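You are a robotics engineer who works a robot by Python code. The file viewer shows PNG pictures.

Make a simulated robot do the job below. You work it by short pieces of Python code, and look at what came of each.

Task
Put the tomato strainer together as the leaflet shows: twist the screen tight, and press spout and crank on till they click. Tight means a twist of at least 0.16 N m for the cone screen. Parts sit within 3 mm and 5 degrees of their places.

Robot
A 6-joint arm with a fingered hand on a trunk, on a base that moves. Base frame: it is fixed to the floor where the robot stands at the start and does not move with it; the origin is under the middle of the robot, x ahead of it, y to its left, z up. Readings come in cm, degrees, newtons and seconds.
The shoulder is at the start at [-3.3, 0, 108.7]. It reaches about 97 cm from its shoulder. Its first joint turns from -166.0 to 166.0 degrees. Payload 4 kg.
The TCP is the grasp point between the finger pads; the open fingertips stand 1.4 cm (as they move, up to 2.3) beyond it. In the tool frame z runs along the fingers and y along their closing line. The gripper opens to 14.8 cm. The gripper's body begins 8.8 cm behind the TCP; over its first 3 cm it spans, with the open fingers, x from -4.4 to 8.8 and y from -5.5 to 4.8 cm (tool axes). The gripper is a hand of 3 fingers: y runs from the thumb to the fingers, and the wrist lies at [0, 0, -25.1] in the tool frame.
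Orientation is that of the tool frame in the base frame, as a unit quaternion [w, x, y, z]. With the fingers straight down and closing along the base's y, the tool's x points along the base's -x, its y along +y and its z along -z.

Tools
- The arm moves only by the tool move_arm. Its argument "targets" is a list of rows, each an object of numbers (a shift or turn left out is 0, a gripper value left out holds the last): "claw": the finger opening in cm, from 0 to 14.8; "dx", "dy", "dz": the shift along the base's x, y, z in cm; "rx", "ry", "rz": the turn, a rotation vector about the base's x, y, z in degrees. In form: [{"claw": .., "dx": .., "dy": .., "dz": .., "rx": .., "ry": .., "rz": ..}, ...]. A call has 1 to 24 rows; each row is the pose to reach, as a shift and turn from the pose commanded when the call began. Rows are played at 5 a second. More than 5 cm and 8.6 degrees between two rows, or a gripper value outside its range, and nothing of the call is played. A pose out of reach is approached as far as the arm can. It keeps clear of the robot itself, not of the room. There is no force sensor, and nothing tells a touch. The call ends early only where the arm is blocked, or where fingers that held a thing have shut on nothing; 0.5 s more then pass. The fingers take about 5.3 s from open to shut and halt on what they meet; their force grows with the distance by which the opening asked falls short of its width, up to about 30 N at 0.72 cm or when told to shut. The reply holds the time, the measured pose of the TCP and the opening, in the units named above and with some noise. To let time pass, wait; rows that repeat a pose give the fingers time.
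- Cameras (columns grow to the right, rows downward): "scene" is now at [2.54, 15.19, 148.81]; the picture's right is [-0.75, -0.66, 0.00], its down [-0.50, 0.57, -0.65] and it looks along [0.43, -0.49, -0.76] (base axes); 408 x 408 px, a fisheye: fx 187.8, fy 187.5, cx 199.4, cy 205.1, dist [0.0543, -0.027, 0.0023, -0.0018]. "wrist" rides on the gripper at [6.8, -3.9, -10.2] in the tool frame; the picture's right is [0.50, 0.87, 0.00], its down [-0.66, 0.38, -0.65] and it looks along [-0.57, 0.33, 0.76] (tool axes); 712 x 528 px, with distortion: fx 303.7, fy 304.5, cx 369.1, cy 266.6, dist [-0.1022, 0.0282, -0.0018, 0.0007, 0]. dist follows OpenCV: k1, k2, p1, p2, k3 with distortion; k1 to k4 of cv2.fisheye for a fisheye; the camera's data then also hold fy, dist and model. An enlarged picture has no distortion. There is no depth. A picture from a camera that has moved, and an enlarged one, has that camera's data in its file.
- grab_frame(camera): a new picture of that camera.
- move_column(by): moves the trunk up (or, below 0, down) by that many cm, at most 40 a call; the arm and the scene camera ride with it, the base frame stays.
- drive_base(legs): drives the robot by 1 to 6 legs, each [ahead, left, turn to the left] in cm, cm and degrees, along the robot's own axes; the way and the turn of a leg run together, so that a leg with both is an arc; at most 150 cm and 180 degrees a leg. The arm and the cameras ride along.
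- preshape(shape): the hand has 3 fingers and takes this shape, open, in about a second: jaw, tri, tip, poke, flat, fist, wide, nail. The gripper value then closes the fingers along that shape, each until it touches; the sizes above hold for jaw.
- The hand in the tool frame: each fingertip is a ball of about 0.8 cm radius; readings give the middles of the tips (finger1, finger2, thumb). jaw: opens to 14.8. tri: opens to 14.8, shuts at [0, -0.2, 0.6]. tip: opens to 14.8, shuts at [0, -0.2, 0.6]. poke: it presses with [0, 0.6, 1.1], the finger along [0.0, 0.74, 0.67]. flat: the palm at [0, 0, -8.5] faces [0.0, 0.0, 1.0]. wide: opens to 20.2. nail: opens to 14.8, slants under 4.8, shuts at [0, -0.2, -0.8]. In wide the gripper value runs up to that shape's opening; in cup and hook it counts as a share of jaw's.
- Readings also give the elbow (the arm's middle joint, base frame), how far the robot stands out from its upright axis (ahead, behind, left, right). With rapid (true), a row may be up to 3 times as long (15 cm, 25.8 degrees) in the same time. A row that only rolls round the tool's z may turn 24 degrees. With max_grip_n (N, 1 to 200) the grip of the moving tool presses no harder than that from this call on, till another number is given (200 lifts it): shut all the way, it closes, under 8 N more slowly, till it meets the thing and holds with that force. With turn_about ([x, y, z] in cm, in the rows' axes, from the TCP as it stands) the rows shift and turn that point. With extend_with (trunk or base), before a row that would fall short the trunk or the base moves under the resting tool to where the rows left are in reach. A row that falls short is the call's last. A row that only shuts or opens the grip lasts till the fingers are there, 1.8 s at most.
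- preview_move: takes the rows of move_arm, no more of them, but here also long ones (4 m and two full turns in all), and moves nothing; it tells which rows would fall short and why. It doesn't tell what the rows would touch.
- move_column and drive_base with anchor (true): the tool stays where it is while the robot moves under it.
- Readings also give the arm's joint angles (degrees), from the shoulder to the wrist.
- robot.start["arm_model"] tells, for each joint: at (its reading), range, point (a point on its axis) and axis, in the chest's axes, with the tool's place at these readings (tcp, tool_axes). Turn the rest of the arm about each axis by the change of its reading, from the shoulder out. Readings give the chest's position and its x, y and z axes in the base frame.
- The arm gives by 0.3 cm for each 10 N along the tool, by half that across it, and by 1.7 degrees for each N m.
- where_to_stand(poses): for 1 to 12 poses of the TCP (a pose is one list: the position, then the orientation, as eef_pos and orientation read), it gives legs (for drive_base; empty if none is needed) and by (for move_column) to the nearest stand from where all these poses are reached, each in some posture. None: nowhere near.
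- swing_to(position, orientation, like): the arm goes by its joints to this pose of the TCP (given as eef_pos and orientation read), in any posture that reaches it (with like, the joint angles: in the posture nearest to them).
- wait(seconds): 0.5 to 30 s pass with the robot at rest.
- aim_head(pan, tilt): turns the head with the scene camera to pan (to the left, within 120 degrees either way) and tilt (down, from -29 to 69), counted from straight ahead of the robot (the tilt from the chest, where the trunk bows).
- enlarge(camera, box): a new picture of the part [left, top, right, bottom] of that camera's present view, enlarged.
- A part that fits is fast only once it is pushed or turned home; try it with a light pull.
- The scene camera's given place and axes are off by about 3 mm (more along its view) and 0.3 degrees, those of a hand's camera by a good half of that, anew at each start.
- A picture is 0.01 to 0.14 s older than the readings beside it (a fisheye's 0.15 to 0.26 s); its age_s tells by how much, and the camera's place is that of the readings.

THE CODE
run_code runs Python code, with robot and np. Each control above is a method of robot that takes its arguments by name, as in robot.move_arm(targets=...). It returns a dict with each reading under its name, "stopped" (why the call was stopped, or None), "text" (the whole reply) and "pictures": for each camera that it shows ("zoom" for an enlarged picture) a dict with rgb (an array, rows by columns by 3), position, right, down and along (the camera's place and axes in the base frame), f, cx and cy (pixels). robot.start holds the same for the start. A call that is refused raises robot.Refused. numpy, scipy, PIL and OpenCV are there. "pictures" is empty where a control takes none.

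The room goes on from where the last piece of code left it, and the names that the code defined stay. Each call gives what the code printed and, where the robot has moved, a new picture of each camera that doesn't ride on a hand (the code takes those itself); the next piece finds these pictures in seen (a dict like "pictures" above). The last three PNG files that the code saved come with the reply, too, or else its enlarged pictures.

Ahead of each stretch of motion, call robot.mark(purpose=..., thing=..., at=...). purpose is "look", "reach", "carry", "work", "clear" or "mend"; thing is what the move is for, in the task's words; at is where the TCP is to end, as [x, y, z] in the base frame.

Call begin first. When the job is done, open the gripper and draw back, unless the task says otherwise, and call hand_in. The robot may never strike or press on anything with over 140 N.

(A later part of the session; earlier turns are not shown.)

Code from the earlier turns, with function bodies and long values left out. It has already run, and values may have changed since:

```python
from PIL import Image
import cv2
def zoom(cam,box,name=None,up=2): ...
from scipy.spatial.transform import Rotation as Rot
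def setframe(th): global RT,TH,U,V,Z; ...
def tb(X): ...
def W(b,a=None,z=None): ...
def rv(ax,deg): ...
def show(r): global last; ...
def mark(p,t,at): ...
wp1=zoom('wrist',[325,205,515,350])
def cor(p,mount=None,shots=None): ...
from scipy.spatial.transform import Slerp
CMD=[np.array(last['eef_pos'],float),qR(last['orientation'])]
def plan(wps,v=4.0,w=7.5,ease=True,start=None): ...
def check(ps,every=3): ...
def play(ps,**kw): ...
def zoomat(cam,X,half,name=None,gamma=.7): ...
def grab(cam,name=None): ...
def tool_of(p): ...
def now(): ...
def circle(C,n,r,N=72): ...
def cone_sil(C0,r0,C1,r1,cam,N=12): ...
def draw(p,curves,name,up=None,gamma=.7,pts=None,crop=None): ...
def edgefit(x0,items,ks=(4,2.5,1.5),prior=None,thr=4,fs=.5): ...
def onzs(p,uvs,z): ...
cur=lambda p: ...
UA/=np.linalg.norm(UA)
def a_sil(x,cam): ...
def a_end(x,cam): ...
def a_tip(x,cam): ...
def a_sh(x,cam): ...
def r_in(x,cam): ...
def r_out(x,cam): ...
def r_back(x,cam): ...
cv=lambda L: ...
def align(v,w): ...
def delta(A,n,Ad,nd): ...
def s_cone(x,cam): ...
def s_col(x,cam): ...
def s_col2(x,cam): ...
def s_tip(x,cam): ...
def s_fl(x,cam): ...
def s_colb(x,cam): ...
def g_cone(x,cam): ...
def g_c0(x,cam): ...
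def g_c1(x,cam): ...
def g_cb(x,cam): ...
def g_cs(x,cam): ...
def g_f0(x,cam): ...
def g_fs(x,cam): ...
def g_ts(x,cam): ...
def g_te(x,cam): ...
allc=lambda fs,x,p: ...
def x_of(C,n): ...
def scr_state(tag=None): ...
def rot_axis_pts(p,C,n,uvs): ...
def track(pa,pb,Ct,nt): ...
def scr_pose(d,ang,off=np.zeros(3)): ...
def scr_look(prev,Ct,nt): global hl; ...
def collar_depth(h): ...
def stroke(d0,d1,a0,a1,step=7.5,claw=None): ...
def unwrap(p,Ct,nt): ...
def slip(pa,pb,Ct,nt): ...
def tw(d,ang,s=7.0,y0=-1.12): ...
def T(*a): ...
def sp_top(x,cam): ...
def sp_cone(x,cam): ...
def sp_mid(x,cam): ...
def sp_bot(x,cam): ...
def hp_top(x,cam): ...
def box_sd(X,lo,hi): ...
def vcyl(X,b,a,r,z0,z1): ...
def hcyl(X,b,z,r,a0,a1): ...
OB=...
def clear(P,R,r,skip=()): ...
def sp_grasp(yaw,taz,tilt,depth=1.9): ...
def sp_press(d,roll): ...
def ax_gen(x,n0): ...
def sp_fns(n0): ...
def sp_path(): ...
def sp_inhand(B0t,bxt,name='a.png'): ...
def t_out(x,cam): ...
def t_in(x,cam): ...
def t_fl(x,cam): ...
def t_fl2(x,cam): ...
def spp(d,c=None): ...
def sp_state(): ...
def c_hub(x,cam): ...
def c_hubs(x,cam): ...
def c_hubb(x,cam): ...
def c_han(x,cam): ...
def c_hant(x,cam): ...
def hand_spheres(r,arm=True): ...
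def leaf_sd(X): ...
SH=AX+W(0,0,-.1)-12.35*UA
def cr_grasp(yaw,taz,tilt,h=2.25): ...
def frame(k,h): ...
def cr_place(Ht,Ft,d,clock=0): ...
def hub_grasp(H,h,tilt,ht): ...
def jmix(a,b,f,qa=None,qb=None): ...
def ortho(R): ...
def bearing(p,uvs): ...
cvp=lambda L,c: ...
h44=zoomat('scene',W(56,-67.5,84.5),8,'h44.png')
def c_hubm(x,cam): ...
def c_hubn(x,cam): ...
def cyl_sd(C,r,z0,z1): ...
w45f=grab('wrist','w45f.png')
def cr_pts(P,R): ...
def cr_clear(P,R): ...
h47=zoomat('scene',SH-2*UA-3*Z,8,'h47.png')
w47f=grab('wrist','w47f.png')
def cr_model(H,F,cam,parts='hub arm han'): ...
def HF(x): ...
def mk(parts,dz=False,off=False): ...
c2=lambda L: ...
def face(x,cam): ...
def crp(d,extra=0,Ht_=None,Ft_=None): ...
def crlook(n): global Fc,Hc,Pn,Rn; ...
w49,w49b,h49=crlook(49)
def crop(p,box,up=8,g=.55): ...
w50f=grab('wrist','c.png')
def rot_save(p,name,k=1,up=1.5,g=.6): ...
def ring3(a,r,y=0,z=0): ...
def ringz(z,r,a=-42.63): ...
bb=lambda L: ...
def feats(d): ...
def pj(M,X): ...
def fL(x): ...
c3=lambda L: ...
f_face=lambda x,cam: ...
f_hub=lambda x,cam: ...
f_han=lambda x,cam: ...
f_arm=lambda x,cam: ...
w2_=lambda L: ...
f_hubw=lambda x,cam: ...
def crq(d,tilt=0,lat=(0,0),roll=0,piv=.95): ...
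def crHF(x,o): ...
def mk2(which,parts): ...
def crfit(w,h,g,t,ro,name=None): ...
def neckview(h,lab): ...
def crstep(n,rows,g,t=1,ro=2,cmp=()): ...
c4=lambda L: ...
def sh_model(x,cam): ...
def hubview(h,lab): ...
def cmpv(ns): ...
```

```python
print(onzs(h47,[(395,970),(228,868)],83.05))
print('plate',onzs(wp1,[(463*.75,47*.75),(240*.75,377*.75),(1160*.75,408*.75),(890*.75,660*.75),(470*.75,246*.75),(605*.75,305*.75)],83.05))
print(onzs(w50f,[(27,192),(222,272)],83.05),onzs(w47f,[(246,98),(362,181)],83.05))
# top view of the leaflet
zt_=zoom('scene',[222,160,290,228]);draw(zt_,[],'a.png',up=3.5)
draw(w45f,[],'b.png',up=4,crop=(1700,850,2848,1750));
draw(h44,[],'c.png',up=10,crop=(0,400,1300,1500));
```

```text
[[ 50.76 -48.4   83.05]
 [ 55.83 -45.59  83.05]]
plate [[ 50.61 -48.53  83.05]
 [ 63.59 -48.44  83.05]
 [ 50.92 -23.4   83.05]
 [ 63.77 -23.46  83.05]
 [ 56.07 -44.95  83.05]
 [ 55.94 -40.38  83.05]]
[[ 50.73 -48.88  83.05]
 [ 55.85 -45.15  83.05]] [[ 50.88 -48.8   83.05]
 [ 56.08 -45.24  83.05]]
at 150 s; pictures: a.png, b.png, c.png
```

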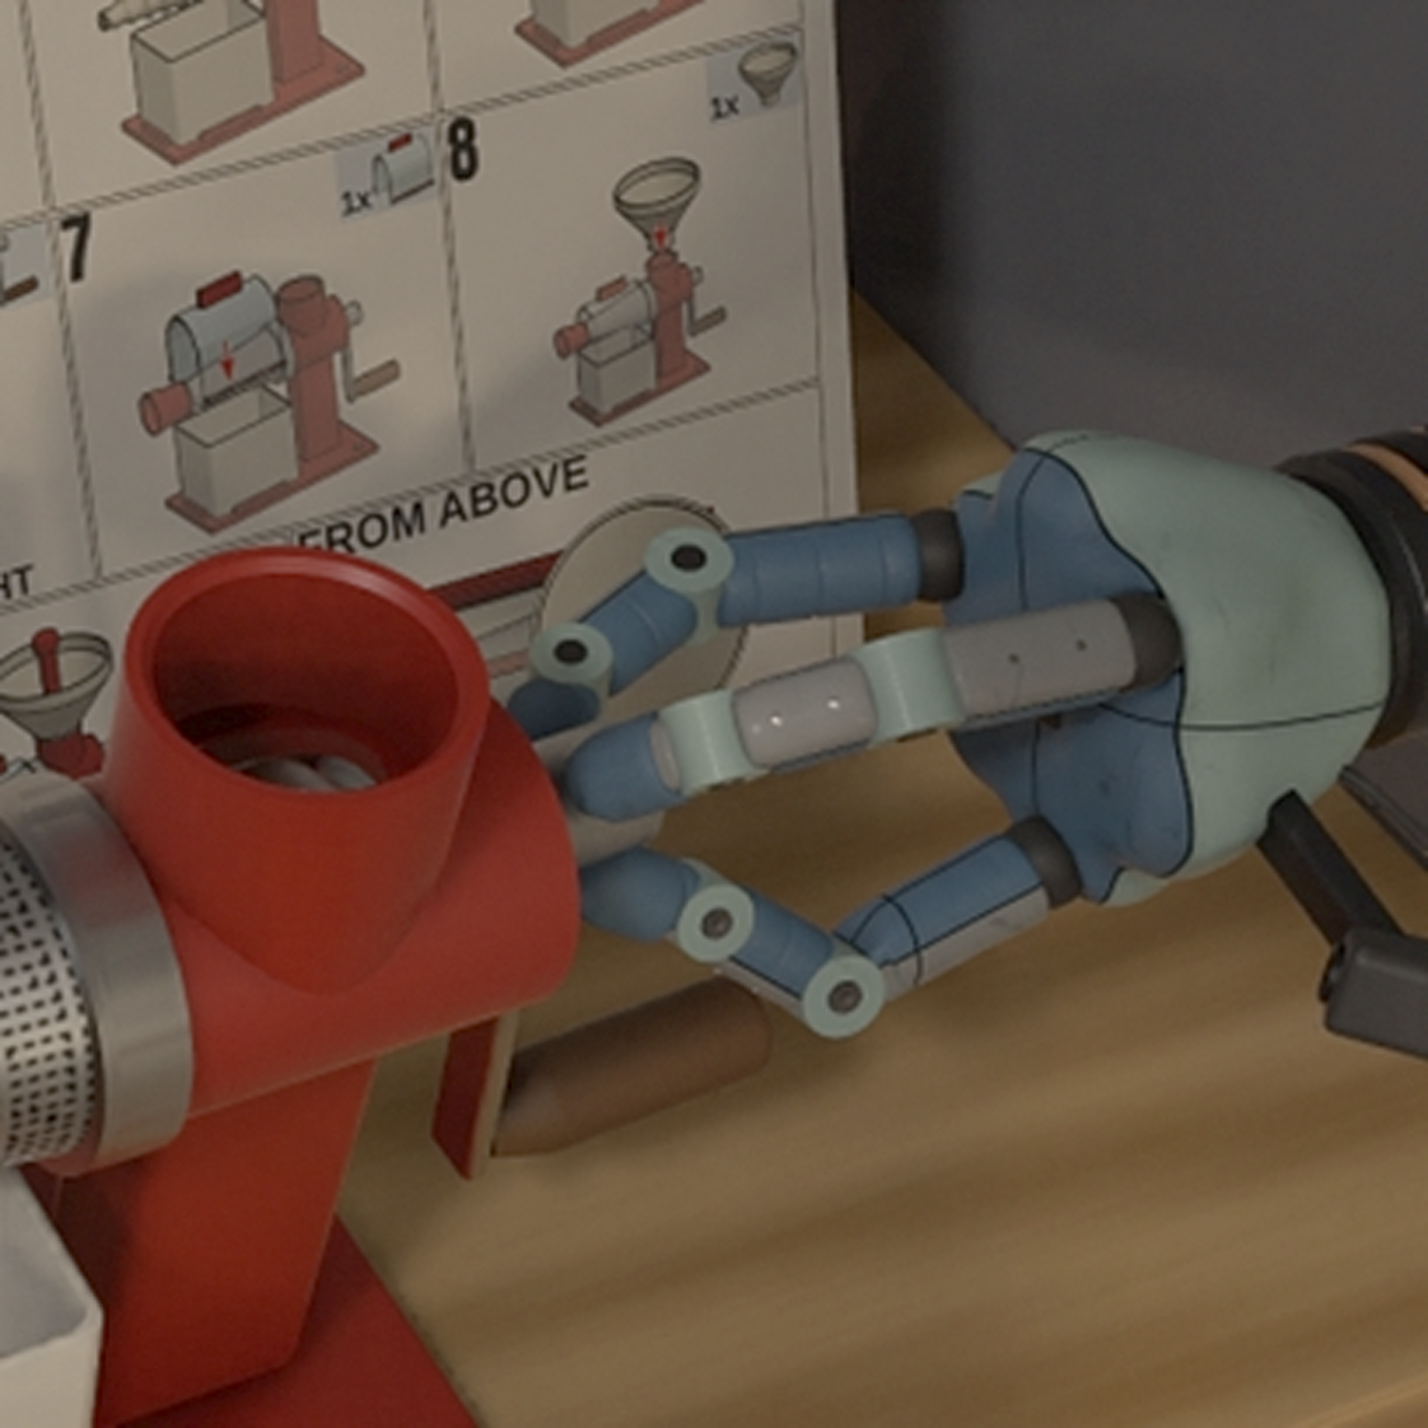

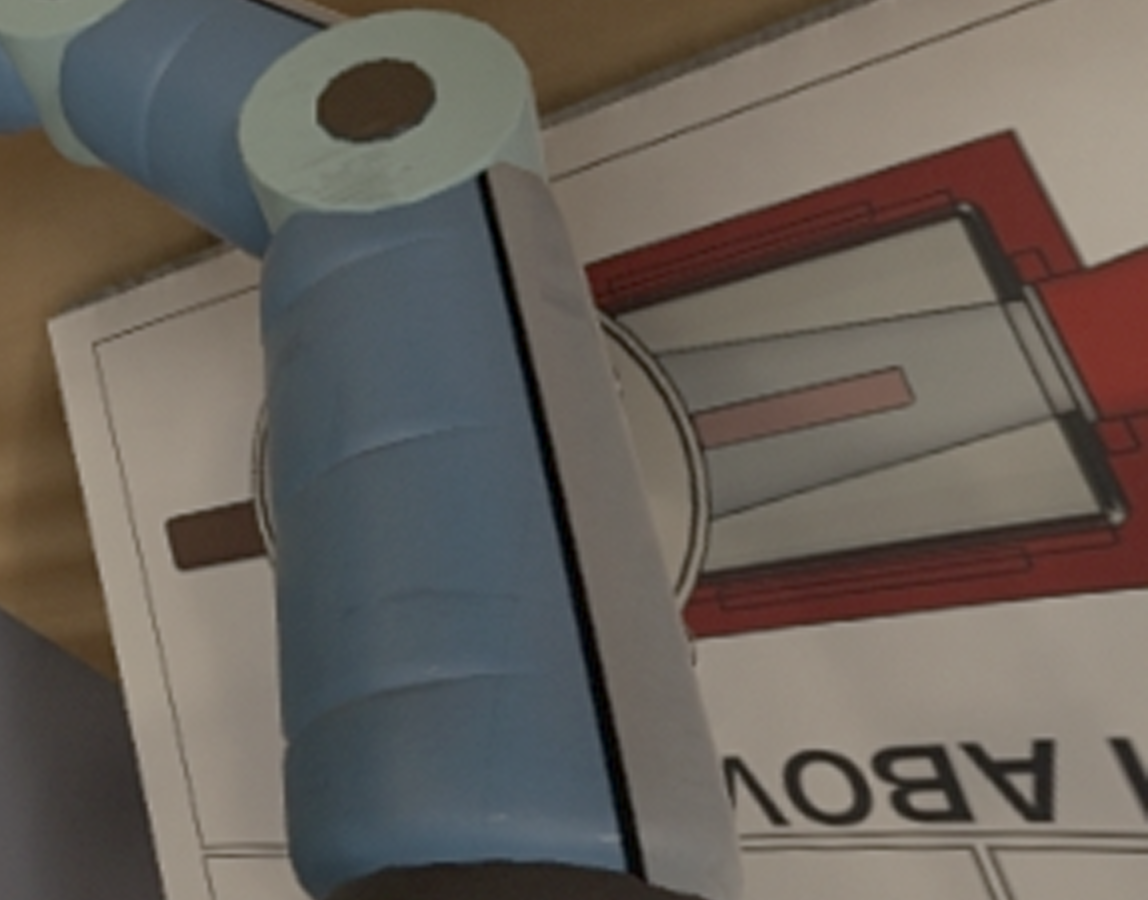

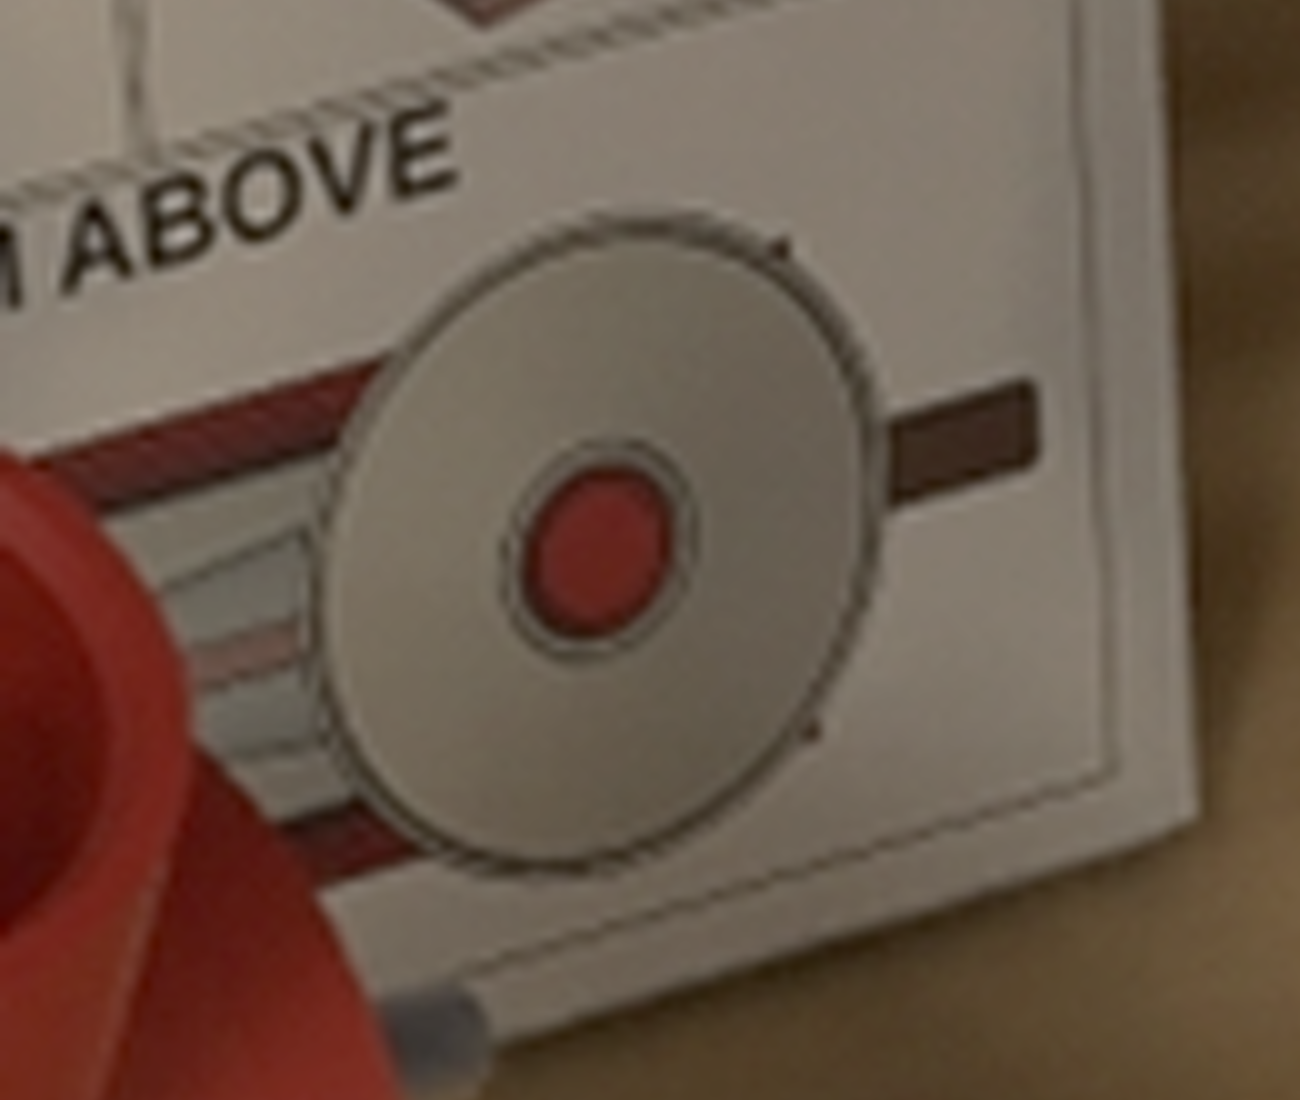

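```python
NK=np.array([57.12,-42.66]);Z0=98.2
def tube_sd(X):
    dr=abs(np.hypot(X[:,0]-NK[0],X[:,1]-NK[1])-2.99)-.31;dz=np.maximum(100-X[:,2],X[:,2]-104.75);return np.hypot(np.maximum(dr,0),np.maximum(dz,0))+np.minimum(np.maximum(dr,dz),0)
def acyl(a0,a1,r,z=Z0,b=57.08):
    def f(X):
        dr=np.hypot(X[:,0]-b,X[:,2]-z)-r;dz=np.maximum(a0-X[:,1],X[:,1]-a1);return np.hypot(np.maximum(dr,0),np.maximum(dz,0))+np.minimum(np.maximum(dr,dz),0)
    return f
OB['neck']=tube_sd;OB['rear']=acyl(-47.75,-45.0,3.35);OB['hub']=acyl(-51.45,-48,1.25);OB['handle']=acyl(-56.3,-49,1.2,Z0-10)
def pinch(A,B,rr):
    A=W(A[0]+57.1,A[1],A[2]+Z0);B=W(B[0]+57.06,B[1],B[2]+Z0);e=(A-B)/np.linalg.norm(A-B)
    Fw=frame(e,-Z);Ftool=frame(np.array([.5,np.sqrt(.75),0]),np.array([0,0,1.]));R=Fw@Ftool.T
    print('r',np.linalg.norm(A-B)/np.sqrt(3));return B-R@[0,-rr,.55],R
Pq,Rq=pinch((-.45,-43.0,3.3),(-.1,-52.15,.7),5.5)
def tipsat(P,R,rr): return tb(P+np.array([[.866*rr,.5*rr,.55],[-.866*rr,.5*rr,.55],[0,-rr,.55]])@R.T)-[57.1,0,Z0]
print(tb(Pq),tb(Rq[:,2]));print(tipsat(Pq,Rq,6.1).round(2))
for dz in (5,4,3,2,1,.1):
    print(dz,clear(Pq+dz*Z,Rq,6.1,skip=('body',)))
for rr in (6.1,5.5,5,4.5): print(rr,clear(Pq,Rq,rr,skip=('body','hub')),tipsat(Pq,Rq,rr).round(2).tolist())
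Pc,Rc=crq(1.4,11,(0,0),0)
wps=[(Pc+W(.3,-.3,3.5),Slerp([0,1],Rot.from_matrix([Rc,Rq]))(.2).as_matrix(),8),(W(58.5,-50,106),Slerp([0,1],Rot.from_matrix([Rc,Rq]))(.6).as_matrix(),10.6),(Pq+5*Z,Rq,10.6)]
ps=plan(wps,v=2.5,w=7.5,start=(Pc,Rc))
for i,p in enumerate(ps): print(tb(p[0]).round(1),clear(p[0],p[1],min(3.8+.28*(i+1),6.1),skip=('body',)),clear(p[0],p[1],6.1,skip=('body',)))
check(ps)
```

```text
r 5.494803605832211
[ 59.558 -47.628 100.73 ] [-0.009  0.273 -0.962]
[[ -0.77 -42.5    3.44]
 [  8.55 -47.27   2.  ]
 [ -0.42 -52.66   0.56]]
5 (1.75, 'neck')
4 (1.18, 'neck')
3 (0.99, 'neck')
2 (0.88, 'hub')
1 (0.36, 'hub')
0.1 (0.32, 'hub')
6.1 (0.62, 'neck') [[-0.77, -42.5, 3.44], [8.55, -47.27, 2.0], [-0.42, -52.66, 0.56]]
5.5 (0.6, 'neck') [[-0.45, -42.99, 3.3], [7.95, -47.29, 2.0], [-0.14, -52.15, 0.7]]
5 (0.51, 'neck') [[-0.19, -43.4, 3.18], [7.45, -47.31, 2.0], [0.1, -51.73, 0.82]]
4.5 (0.29, 'rear') [[0.08, -43.81, 3.07], [6.95, -47.33, 2.0], [0.33, -51.3, 0.94]]
[ 56.9 -51.   99.8] (0.76, 'hub') (2.16, 'neck')
[ 57.2 -51.1 101.9] (0.18, 'hub') (1.51, 'hub')
[ 57.5 -50.9 103.6] (0.83, 'hub') (1.45, 'hub')
[ 58.  -50.6 105.1] (1.9, 'hub') (2.05, 'hub')
[ 58.4 -50.1 106. ] (2.73, 'neck') (2.75, 'hub')
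[ 58.8 -49.6 106. ] (2.39, 'neck') (2.67, 'neck')
[ 59.1 -48.9 106. ] (2.06, 'neck') (2.22, 'neck')
[ 59.4 -48.  105.8] (1.94, 'neck') (1.94, 'neck')
[ 59.6 -47.6 105.7] (1.75, 'neck') (1.75, 'neck')
0 [ 56.9 -51.   99.8] [  46.   43.    0.   85.   52.  104. -121.] 0.0 True wrist [ 54.  -74.2 108.8]
3 [ 58.  -50.6 105.1] [  42.   29.    0.   85.   41.   94. -113.] 0.0 True wrist [ 56.3 -69.  122.1]
6 [ 59.1 -48.9 106. ] [  34.   19.    0.   89.   27.   80. -104.] 0.0 True wrist [ 58.8 -60.  128.5]
8 [ 59.6 -47.6 105.7] [ 28.  15.   0.  92.  19.  73. -97.] 0.0 True wrist [ 59.8 -54.5 129.9]
at 150 s; pictures: none, as the robot has not moved
```

```python
mark('mend','auger',crq(1.55,0)[0])
crstep(73,[(2.05,0,(0,-.03),0),(2.15,5,(0,0),0),(2.12,10,(0,0),0),(1.85,10,(0,0),0),(1.5,10,(0,0),0),(1.2,10,(0,0),0),(1.3,5,(0,0),0),(1.42,-.5,(0,-.03),0)],1.05,1,1)
cmpv((62,68,69,72,73))
for rr in (2.5,3,3.5,4,4.6): print(clear(*CMD,rr,skip=('body','hub')))
```

```text
t 152.0 stopped None tcp(b,a,z) [ 56.77 -50.81  98.29] rot [ 71.8 -49.   43.3] w 2.71 q [46.5, 52.7, 0.0, 80.8, 58.0, 113.4, -122.4]
  tips [[1.09, 1.11, 0.41], [-2.05, 0.4, 0.52], [0.0, -1.39, 0.27]] base [5.7, -35.89, -19.0] chest [0.02, -33.66, 109.14]
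  err [-0.1  -0.01  0.04] [-0.02  0.01 -0.13]
  cam-tcp [ 56.92 -50.93  98.21] err [ 0.05 -0.12 -0.04] [-0.   -0.11 -0.13]
[ 1.3   1.89  1.3   3.31  0.03  0.08  0.02 -0.01  0.02 -0.04 -0.12]
(1.21, 'rear')
(1.13, 'rear')
(1.07, 'rear')
(1.1, 'rear')
(1.3, 'rear')
at 152 s; pictures: scene, c.png, b.png, a.png
```

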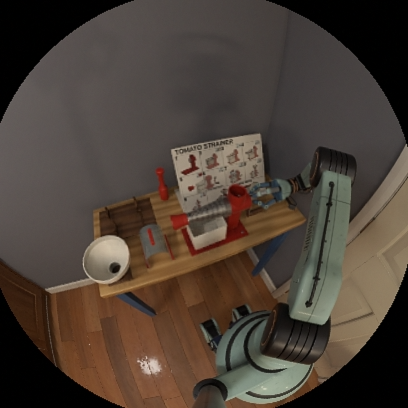

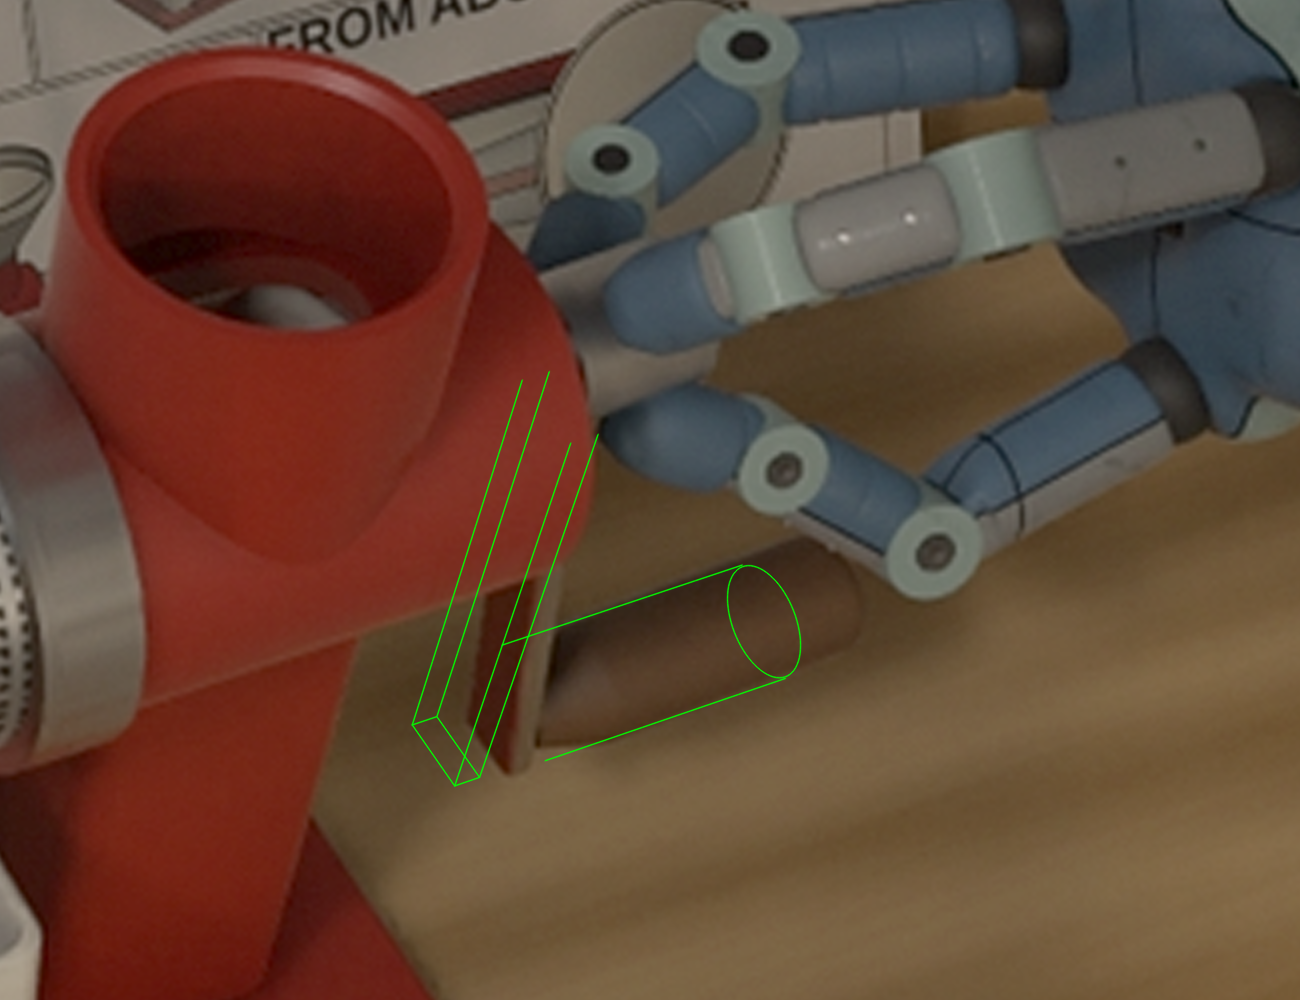

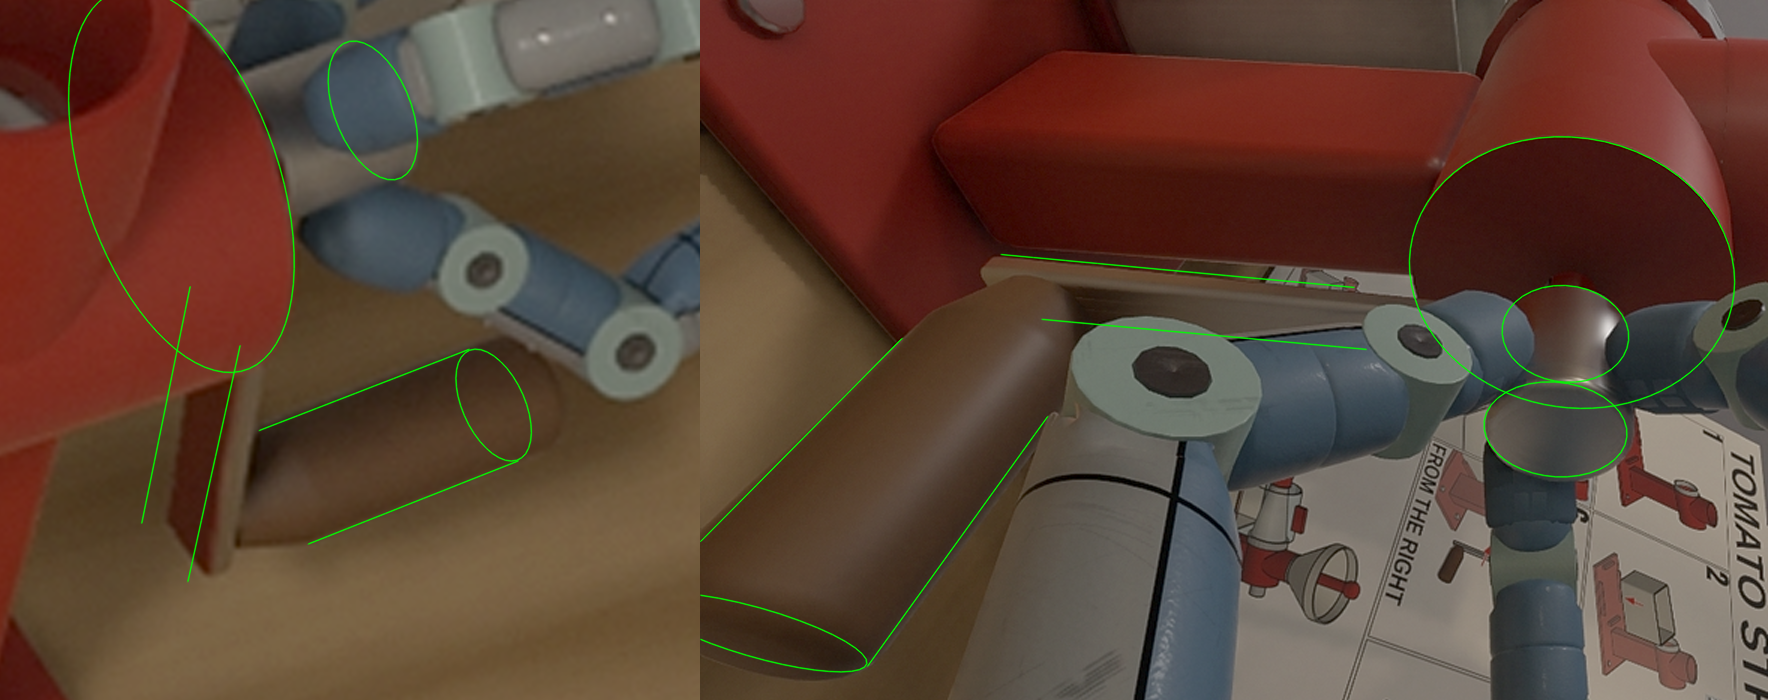

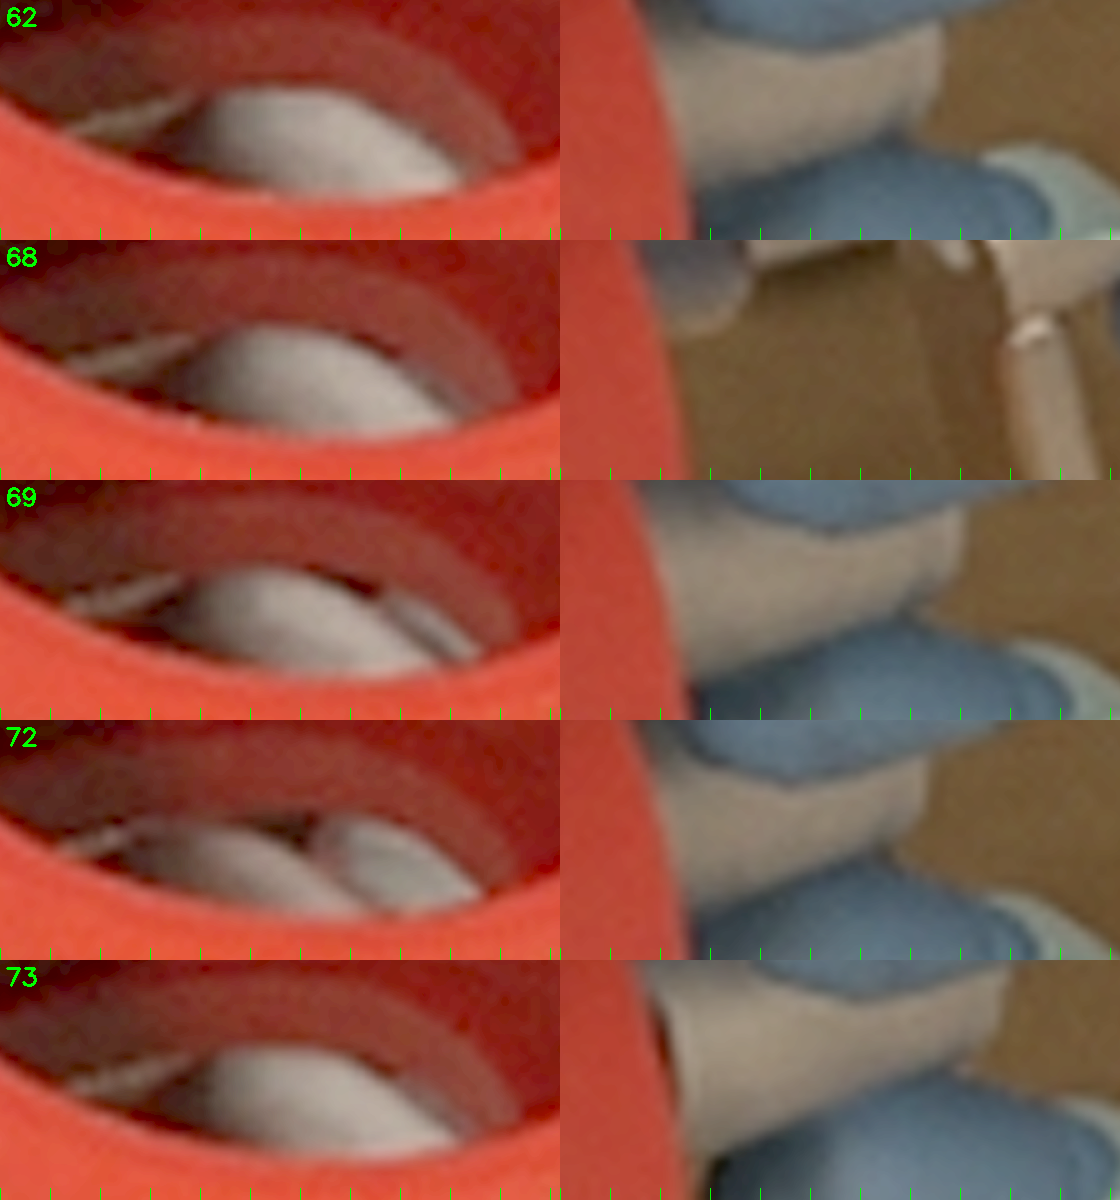

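```python
mark('reach','auger and crank',Pq)
Pc,Rc=crq(1.76,-1.5,(0,-.08),0)
sl=Slerp([0,1],Rot.from_matrix([Rc,Rq]))
wps=[(Pc+W(.2,-.5,3.3),sl(.22).as_matrix(),10.6),(W(58.4,-50.2,106),sl(.62).as_matrix(),10.6),(Pq+5*Z,Rq,10.6)]
ps=plan(wps,v=2.5,w=7.5,start=(Pc,Rc))
print([clear(p[0],p[1],min(4.3+.28*(i+1),6.1),skip=('body',)) for i,p in enumerate(ps)]);check(ps,4)
r=play([(Pc,Rc,None),(Pc,Rc,10.6)]+ps)
now()
w74=grab('wrist','a.png');h74=zoomat('scene',SH-2*UA-3*Z,8,'b.png');w74b=zoomat('wrist',W(57.2,-47,100),8,'c.png',.55)
```

```text
[(1.51, 'rear'), (0.97, 'hub'), (0.5, 'hub'), (0.71, 'hub'), (1.48, 'hub'), (2.34, 'hub'), (2.82, 'hub'), (2.65, 'neck'), (2.2, 'neck'), (1.93, 'neck'), (1.75, 'neck')]
0 [ 56.9 -50.7  99.1] [  46.   50.    0.   82.   57.  112. -122.] 0.0 True wrist [ 53.9 -75.3 102.8]
4 [ 57.8 -50.7 104.9] [  43.   32.    0.   84.   44.   98. -114.] 0.0 True wrist [ 56.2 -70.8 119.7]
8 [ 59.1 -48.9 105.9] [  33.   19.    0.   89.   27.   80. -104.] 0.0 True wrist [ 58.9 -59.8 128.5]
10 [ 59.6 -47.6 105.7] [ 28.  15.   0.  92.  19.  73. -97.] 0.0 True wrist [ 59.8 -54.5 129.9]
t 156.1 stopped None tcp(b,a,z) [ 59.72 -47.69 105.81] rot [14.2 -8.4 61.7] w 10.57 q [27.7, 15.5, 0.0, 91.8, 19.0, 73.2, -97.4]
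  tips [[5.23, 3.08, 0.56], [-5.23, 3.0, 0.54], [-0.05, -6.05, 0.57]] base [5.7, -35.88, -19.0] chest [0.02, -33.63, 109.14]
  err [ 0.16 -0.06  0.08] [-0.16 -0.49  0.14]
  cam-tcp [ 59.71 -47.68 105.81] err [ 0.15 -0.05  0.08] [-0.01 -0.61  0.14]
at 156 s; pictures: scene, a.png, b.png, c.png
```

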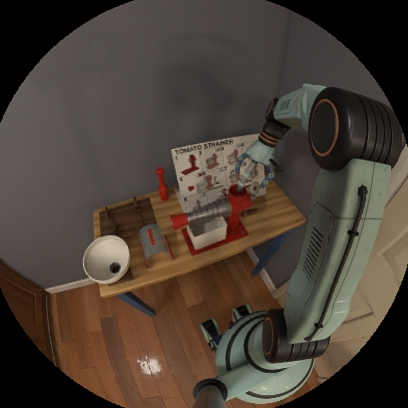

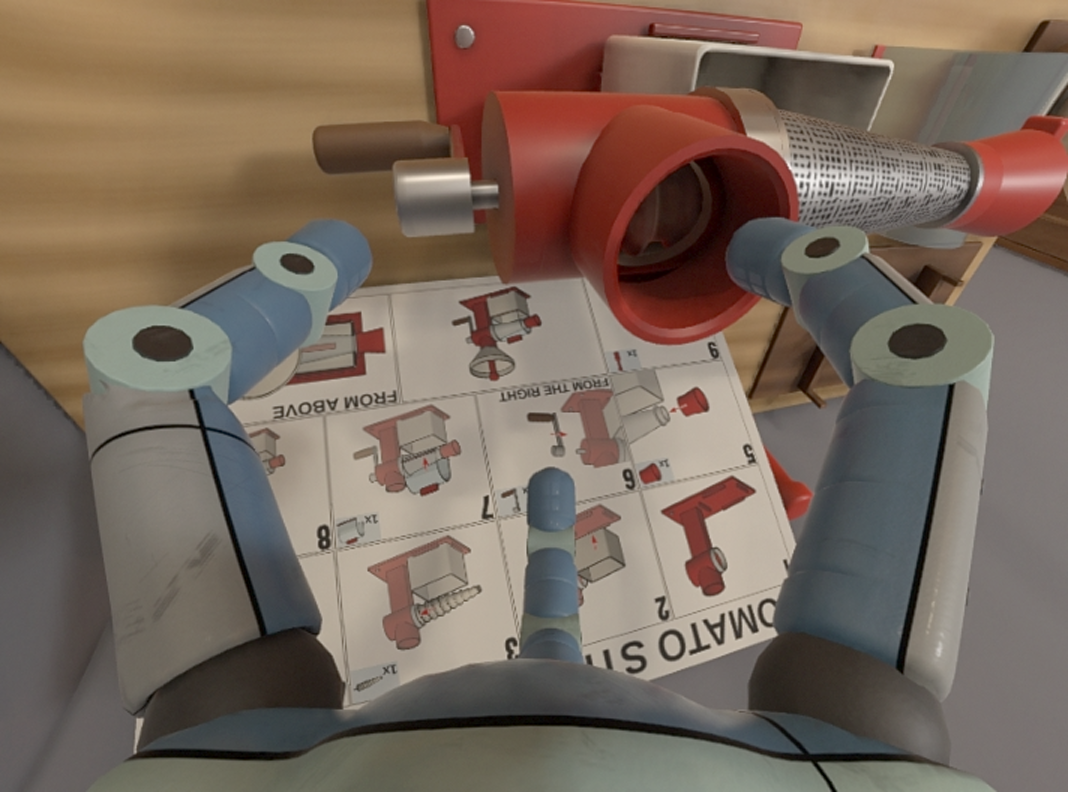

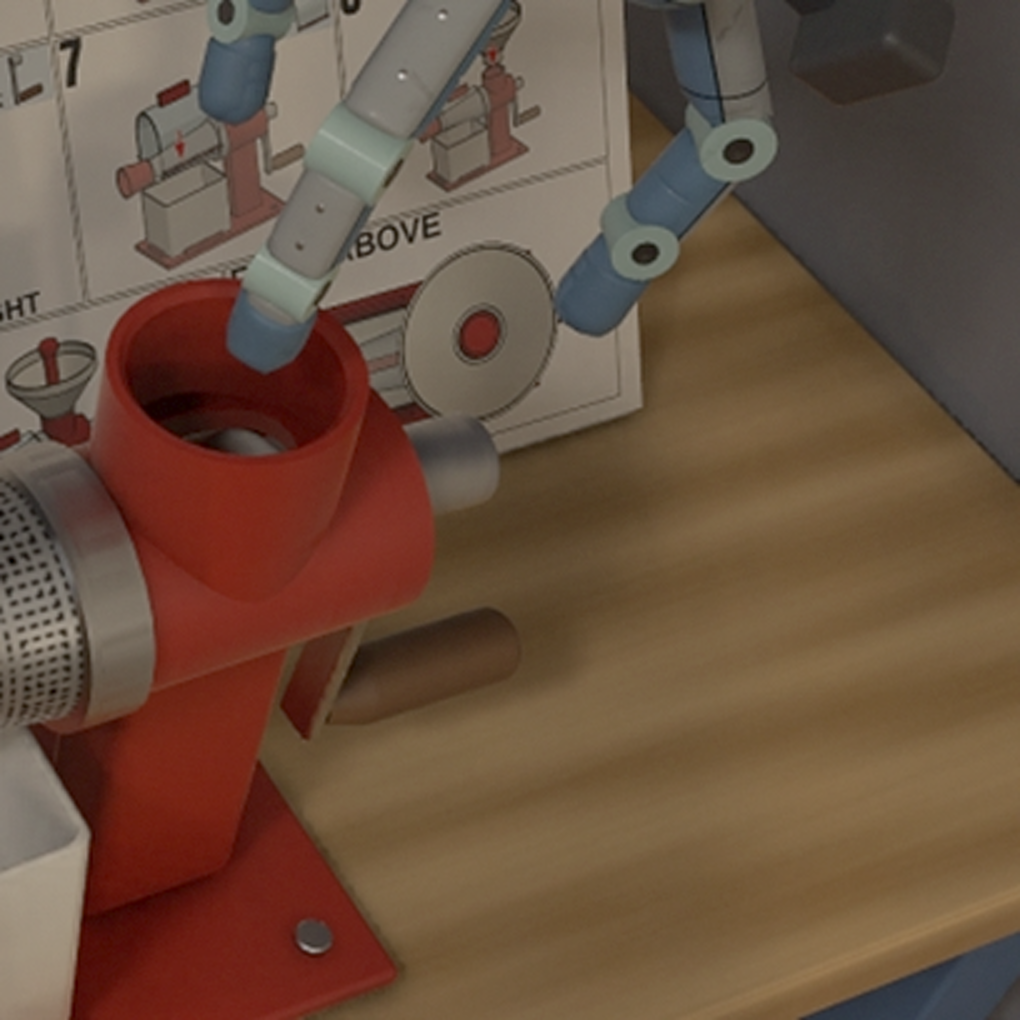

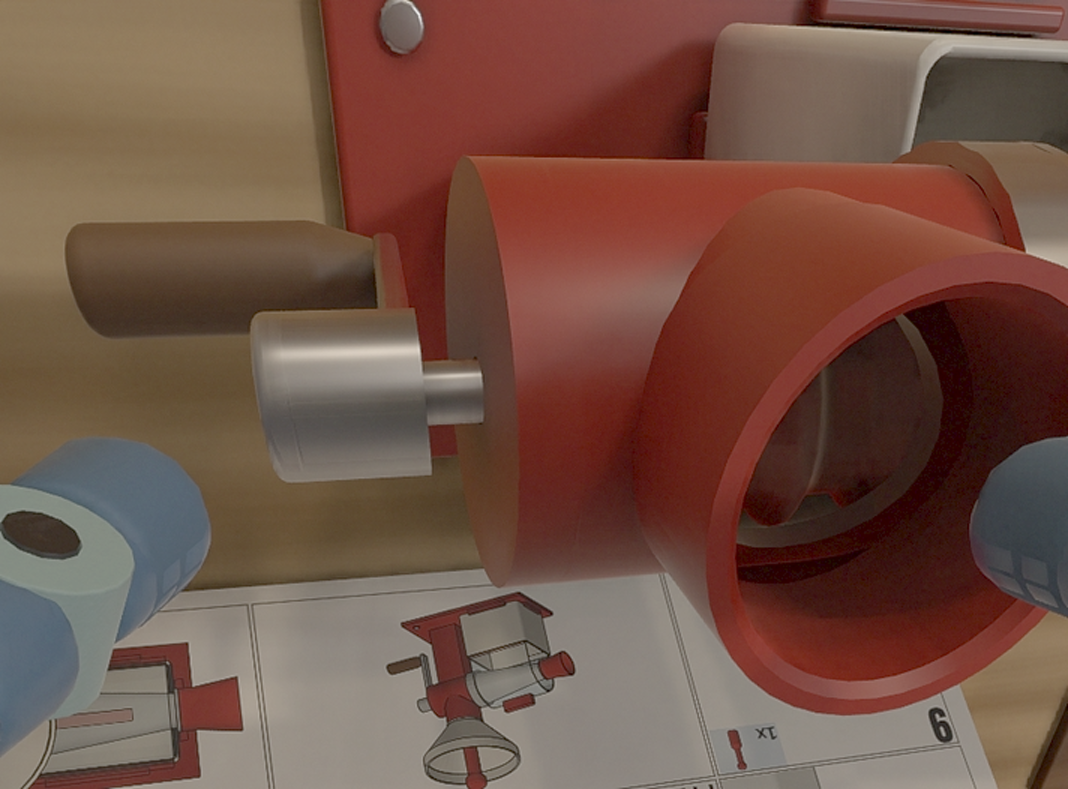

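```python
w74n=zoomat('wrist',W(57.2,-42.7,102),4,None)
g_rim=lambda x,cam:[circle(W(x[0],x[1]+5.03,x[2]+6.5),Z,3.3)]
g_face=lambda x,cam:[circle(W(x[0],x[1],x[2]),UA,3.35)]
def g_hub(x,cam):
    k=rv(V,-x[4])@(-UA);H=W(x[0],x[1]-x[3],x[2]-.1);return [circle(H,k,1.25),circle(H+x[5]*k,k,1.22)]+cone_sil(H,1.25,H+x[5]*k,1.25,cam,3)
g_thr=lambda x,cam:[circle(W(x[0],x[1]+5.03,x[2]+x[6]),Z,x[7])]
it=[(w74b,g_rim,[(1000,254),(920,265),(850,300),(790,360),(735,445),(706,550),(715,630),(760,685),(830,712),(900,708),(960,682),(1020,625)]),
    (w74b,g_face,[(470,157),(450,195),(444,290),(455,420),(475,530),(497,585),(515,540),(519,440),(512,320),(497,220)]),
    (w74b,g_hub,[(415,310),(421,350),(428,420),(431,472),(340,310),(350,478),(252,330),(255,380),(265,440),(277,475)]),
    (w74b,g_thr,[(905,320),(930,350),(942,400),(930,450),(890,500),(830,535),(770,549)])]
xn2,E=edgefit([57.25,-47.7,98.2,1.0,-5,2.6,3.0,2.1],it,ks=(4,),prior=[.5,.5,.5,1,5,.5,1,1])
cam=cor(w74n)['position'];draw(w74n,g_rim(xn2,cam)+g_thr(xn2,cam),'a.png',gamma=.4)
draw(w74b,sum([f(xn2,cam) for f in (g_rim,g_face,g_hub,g_thr)],[]),'b.png');
Pn,Rn=tool_of(w74);print(tb(Pn+np.array(last['fingertips'])@Rn.T)-[xn2[0],0,xn2[2]])
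```

```text
fit [ 57.294 -47.617  98.105   0.981  -5.63    2.637   3.312   1.984] [(12, 2.65), (10, 1.48), (10, 0.32), (7, 1.56)]
[[ -0.774 -42.557   8.576]
 [  8.439 -47.33    7.248]
 [ -0.367 -52.693   5.692]]
at 156 s; pictures: a.png, b.png
```

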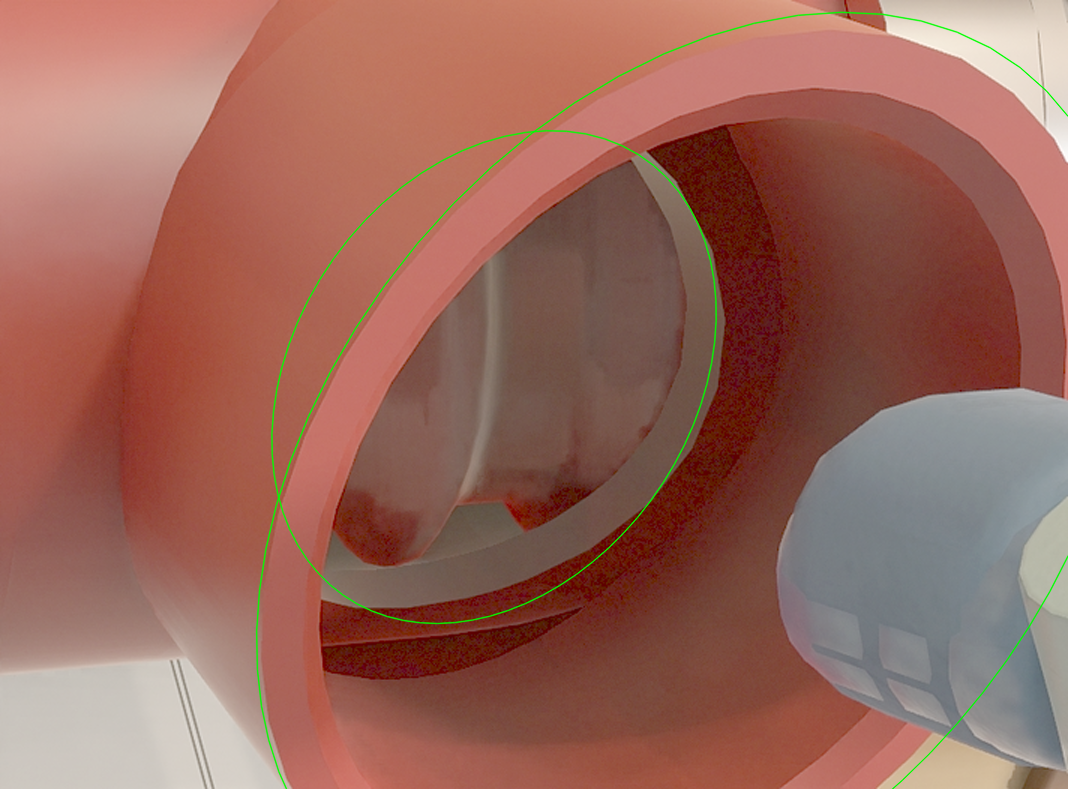

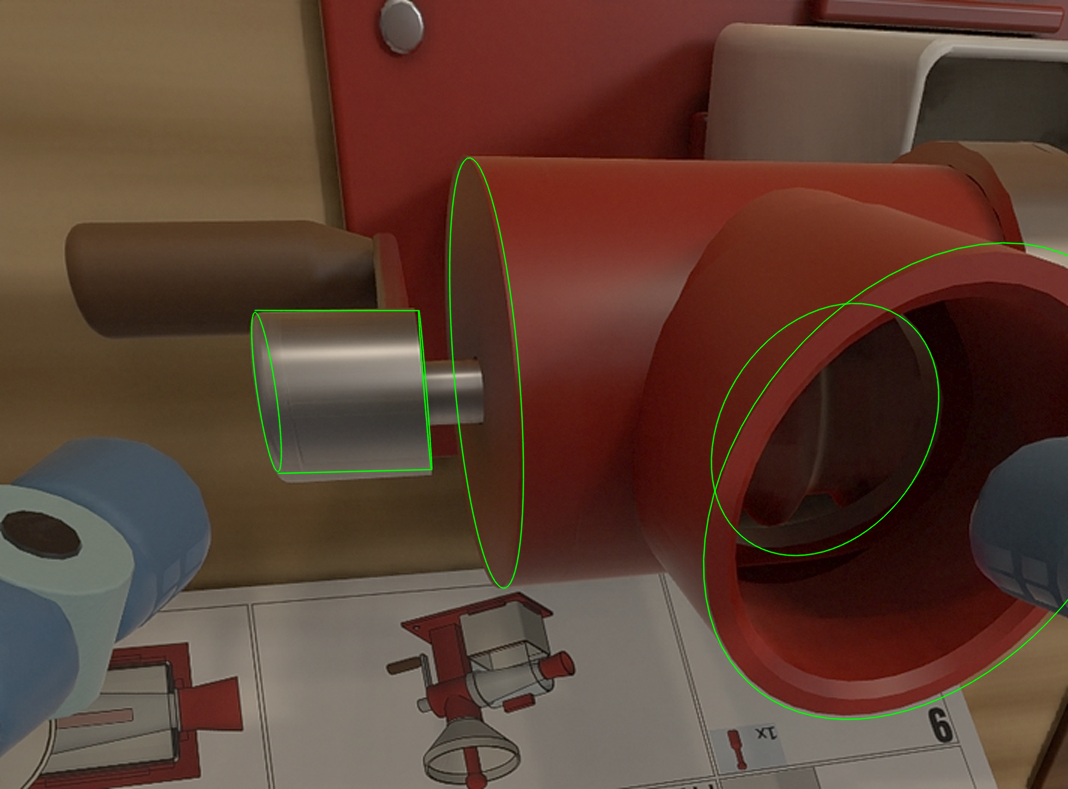

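```python
P5=CMD[0].copy();Pd=P5+W(.1,-.03,-6.5)
mark('reach','auger and crank',Pd)
r=play([(P5+W(.1*f,-.03*f,-z),Rq,None) for f,z in ((.3,1),(.7,2.6),(1,4),(1,4.9),(1,5.5),(1,6.05),(1,6.5))])
def pinchlook(n):
    G=globals();Pn,Rn=now();print('tips',(tb(Pn+np.array(last['fingertips'])@Rn.T)-[57.25,0,98.15]).round(2).tolist())
    G[f'w{n}']=zoomat('wrist',W(57.2,-47.5,99.5),7.5,'b.png',.55);G[f'h{n}']=zoomat('scene',SH-2*UA-3*Z,8);draw(G[f'h{n}'],[],'c.png',up=4,crop=(100,300,1300,1300))
pinchlook(75)
```

```text
t 158.0 stopped None tcp(b,a,z) [ 59.6  -47.86  99.67] rot [16.1 -8.3 61.7] w 10.76 q [27.7, 20.5, 0.0, 95.1, 20.6, 67.1, -100.3]
  tips [[5.73, 3.49, 0.45], [-5.23, 3.0, 0.54], [-0.05, -6.05, 0.57]] base [5.7, -35.88, -19.0] chest [-0.03, -33.63, 109.15]
  err [-0.06 -0.21  0.44] [1.33 0.53 0.29]
  cam-tcp [ 59.77 -47.84  99.79] err [ 0.12 -0.18  0.56] [1.46 0.38 0.38]
tips [[-0.92, -42.22, 2.98], [8.54, -47.45, 1.08], [-0.27, -52.81, -0.46]]
at 158 s; pictures: scene, b.png, c.png
```

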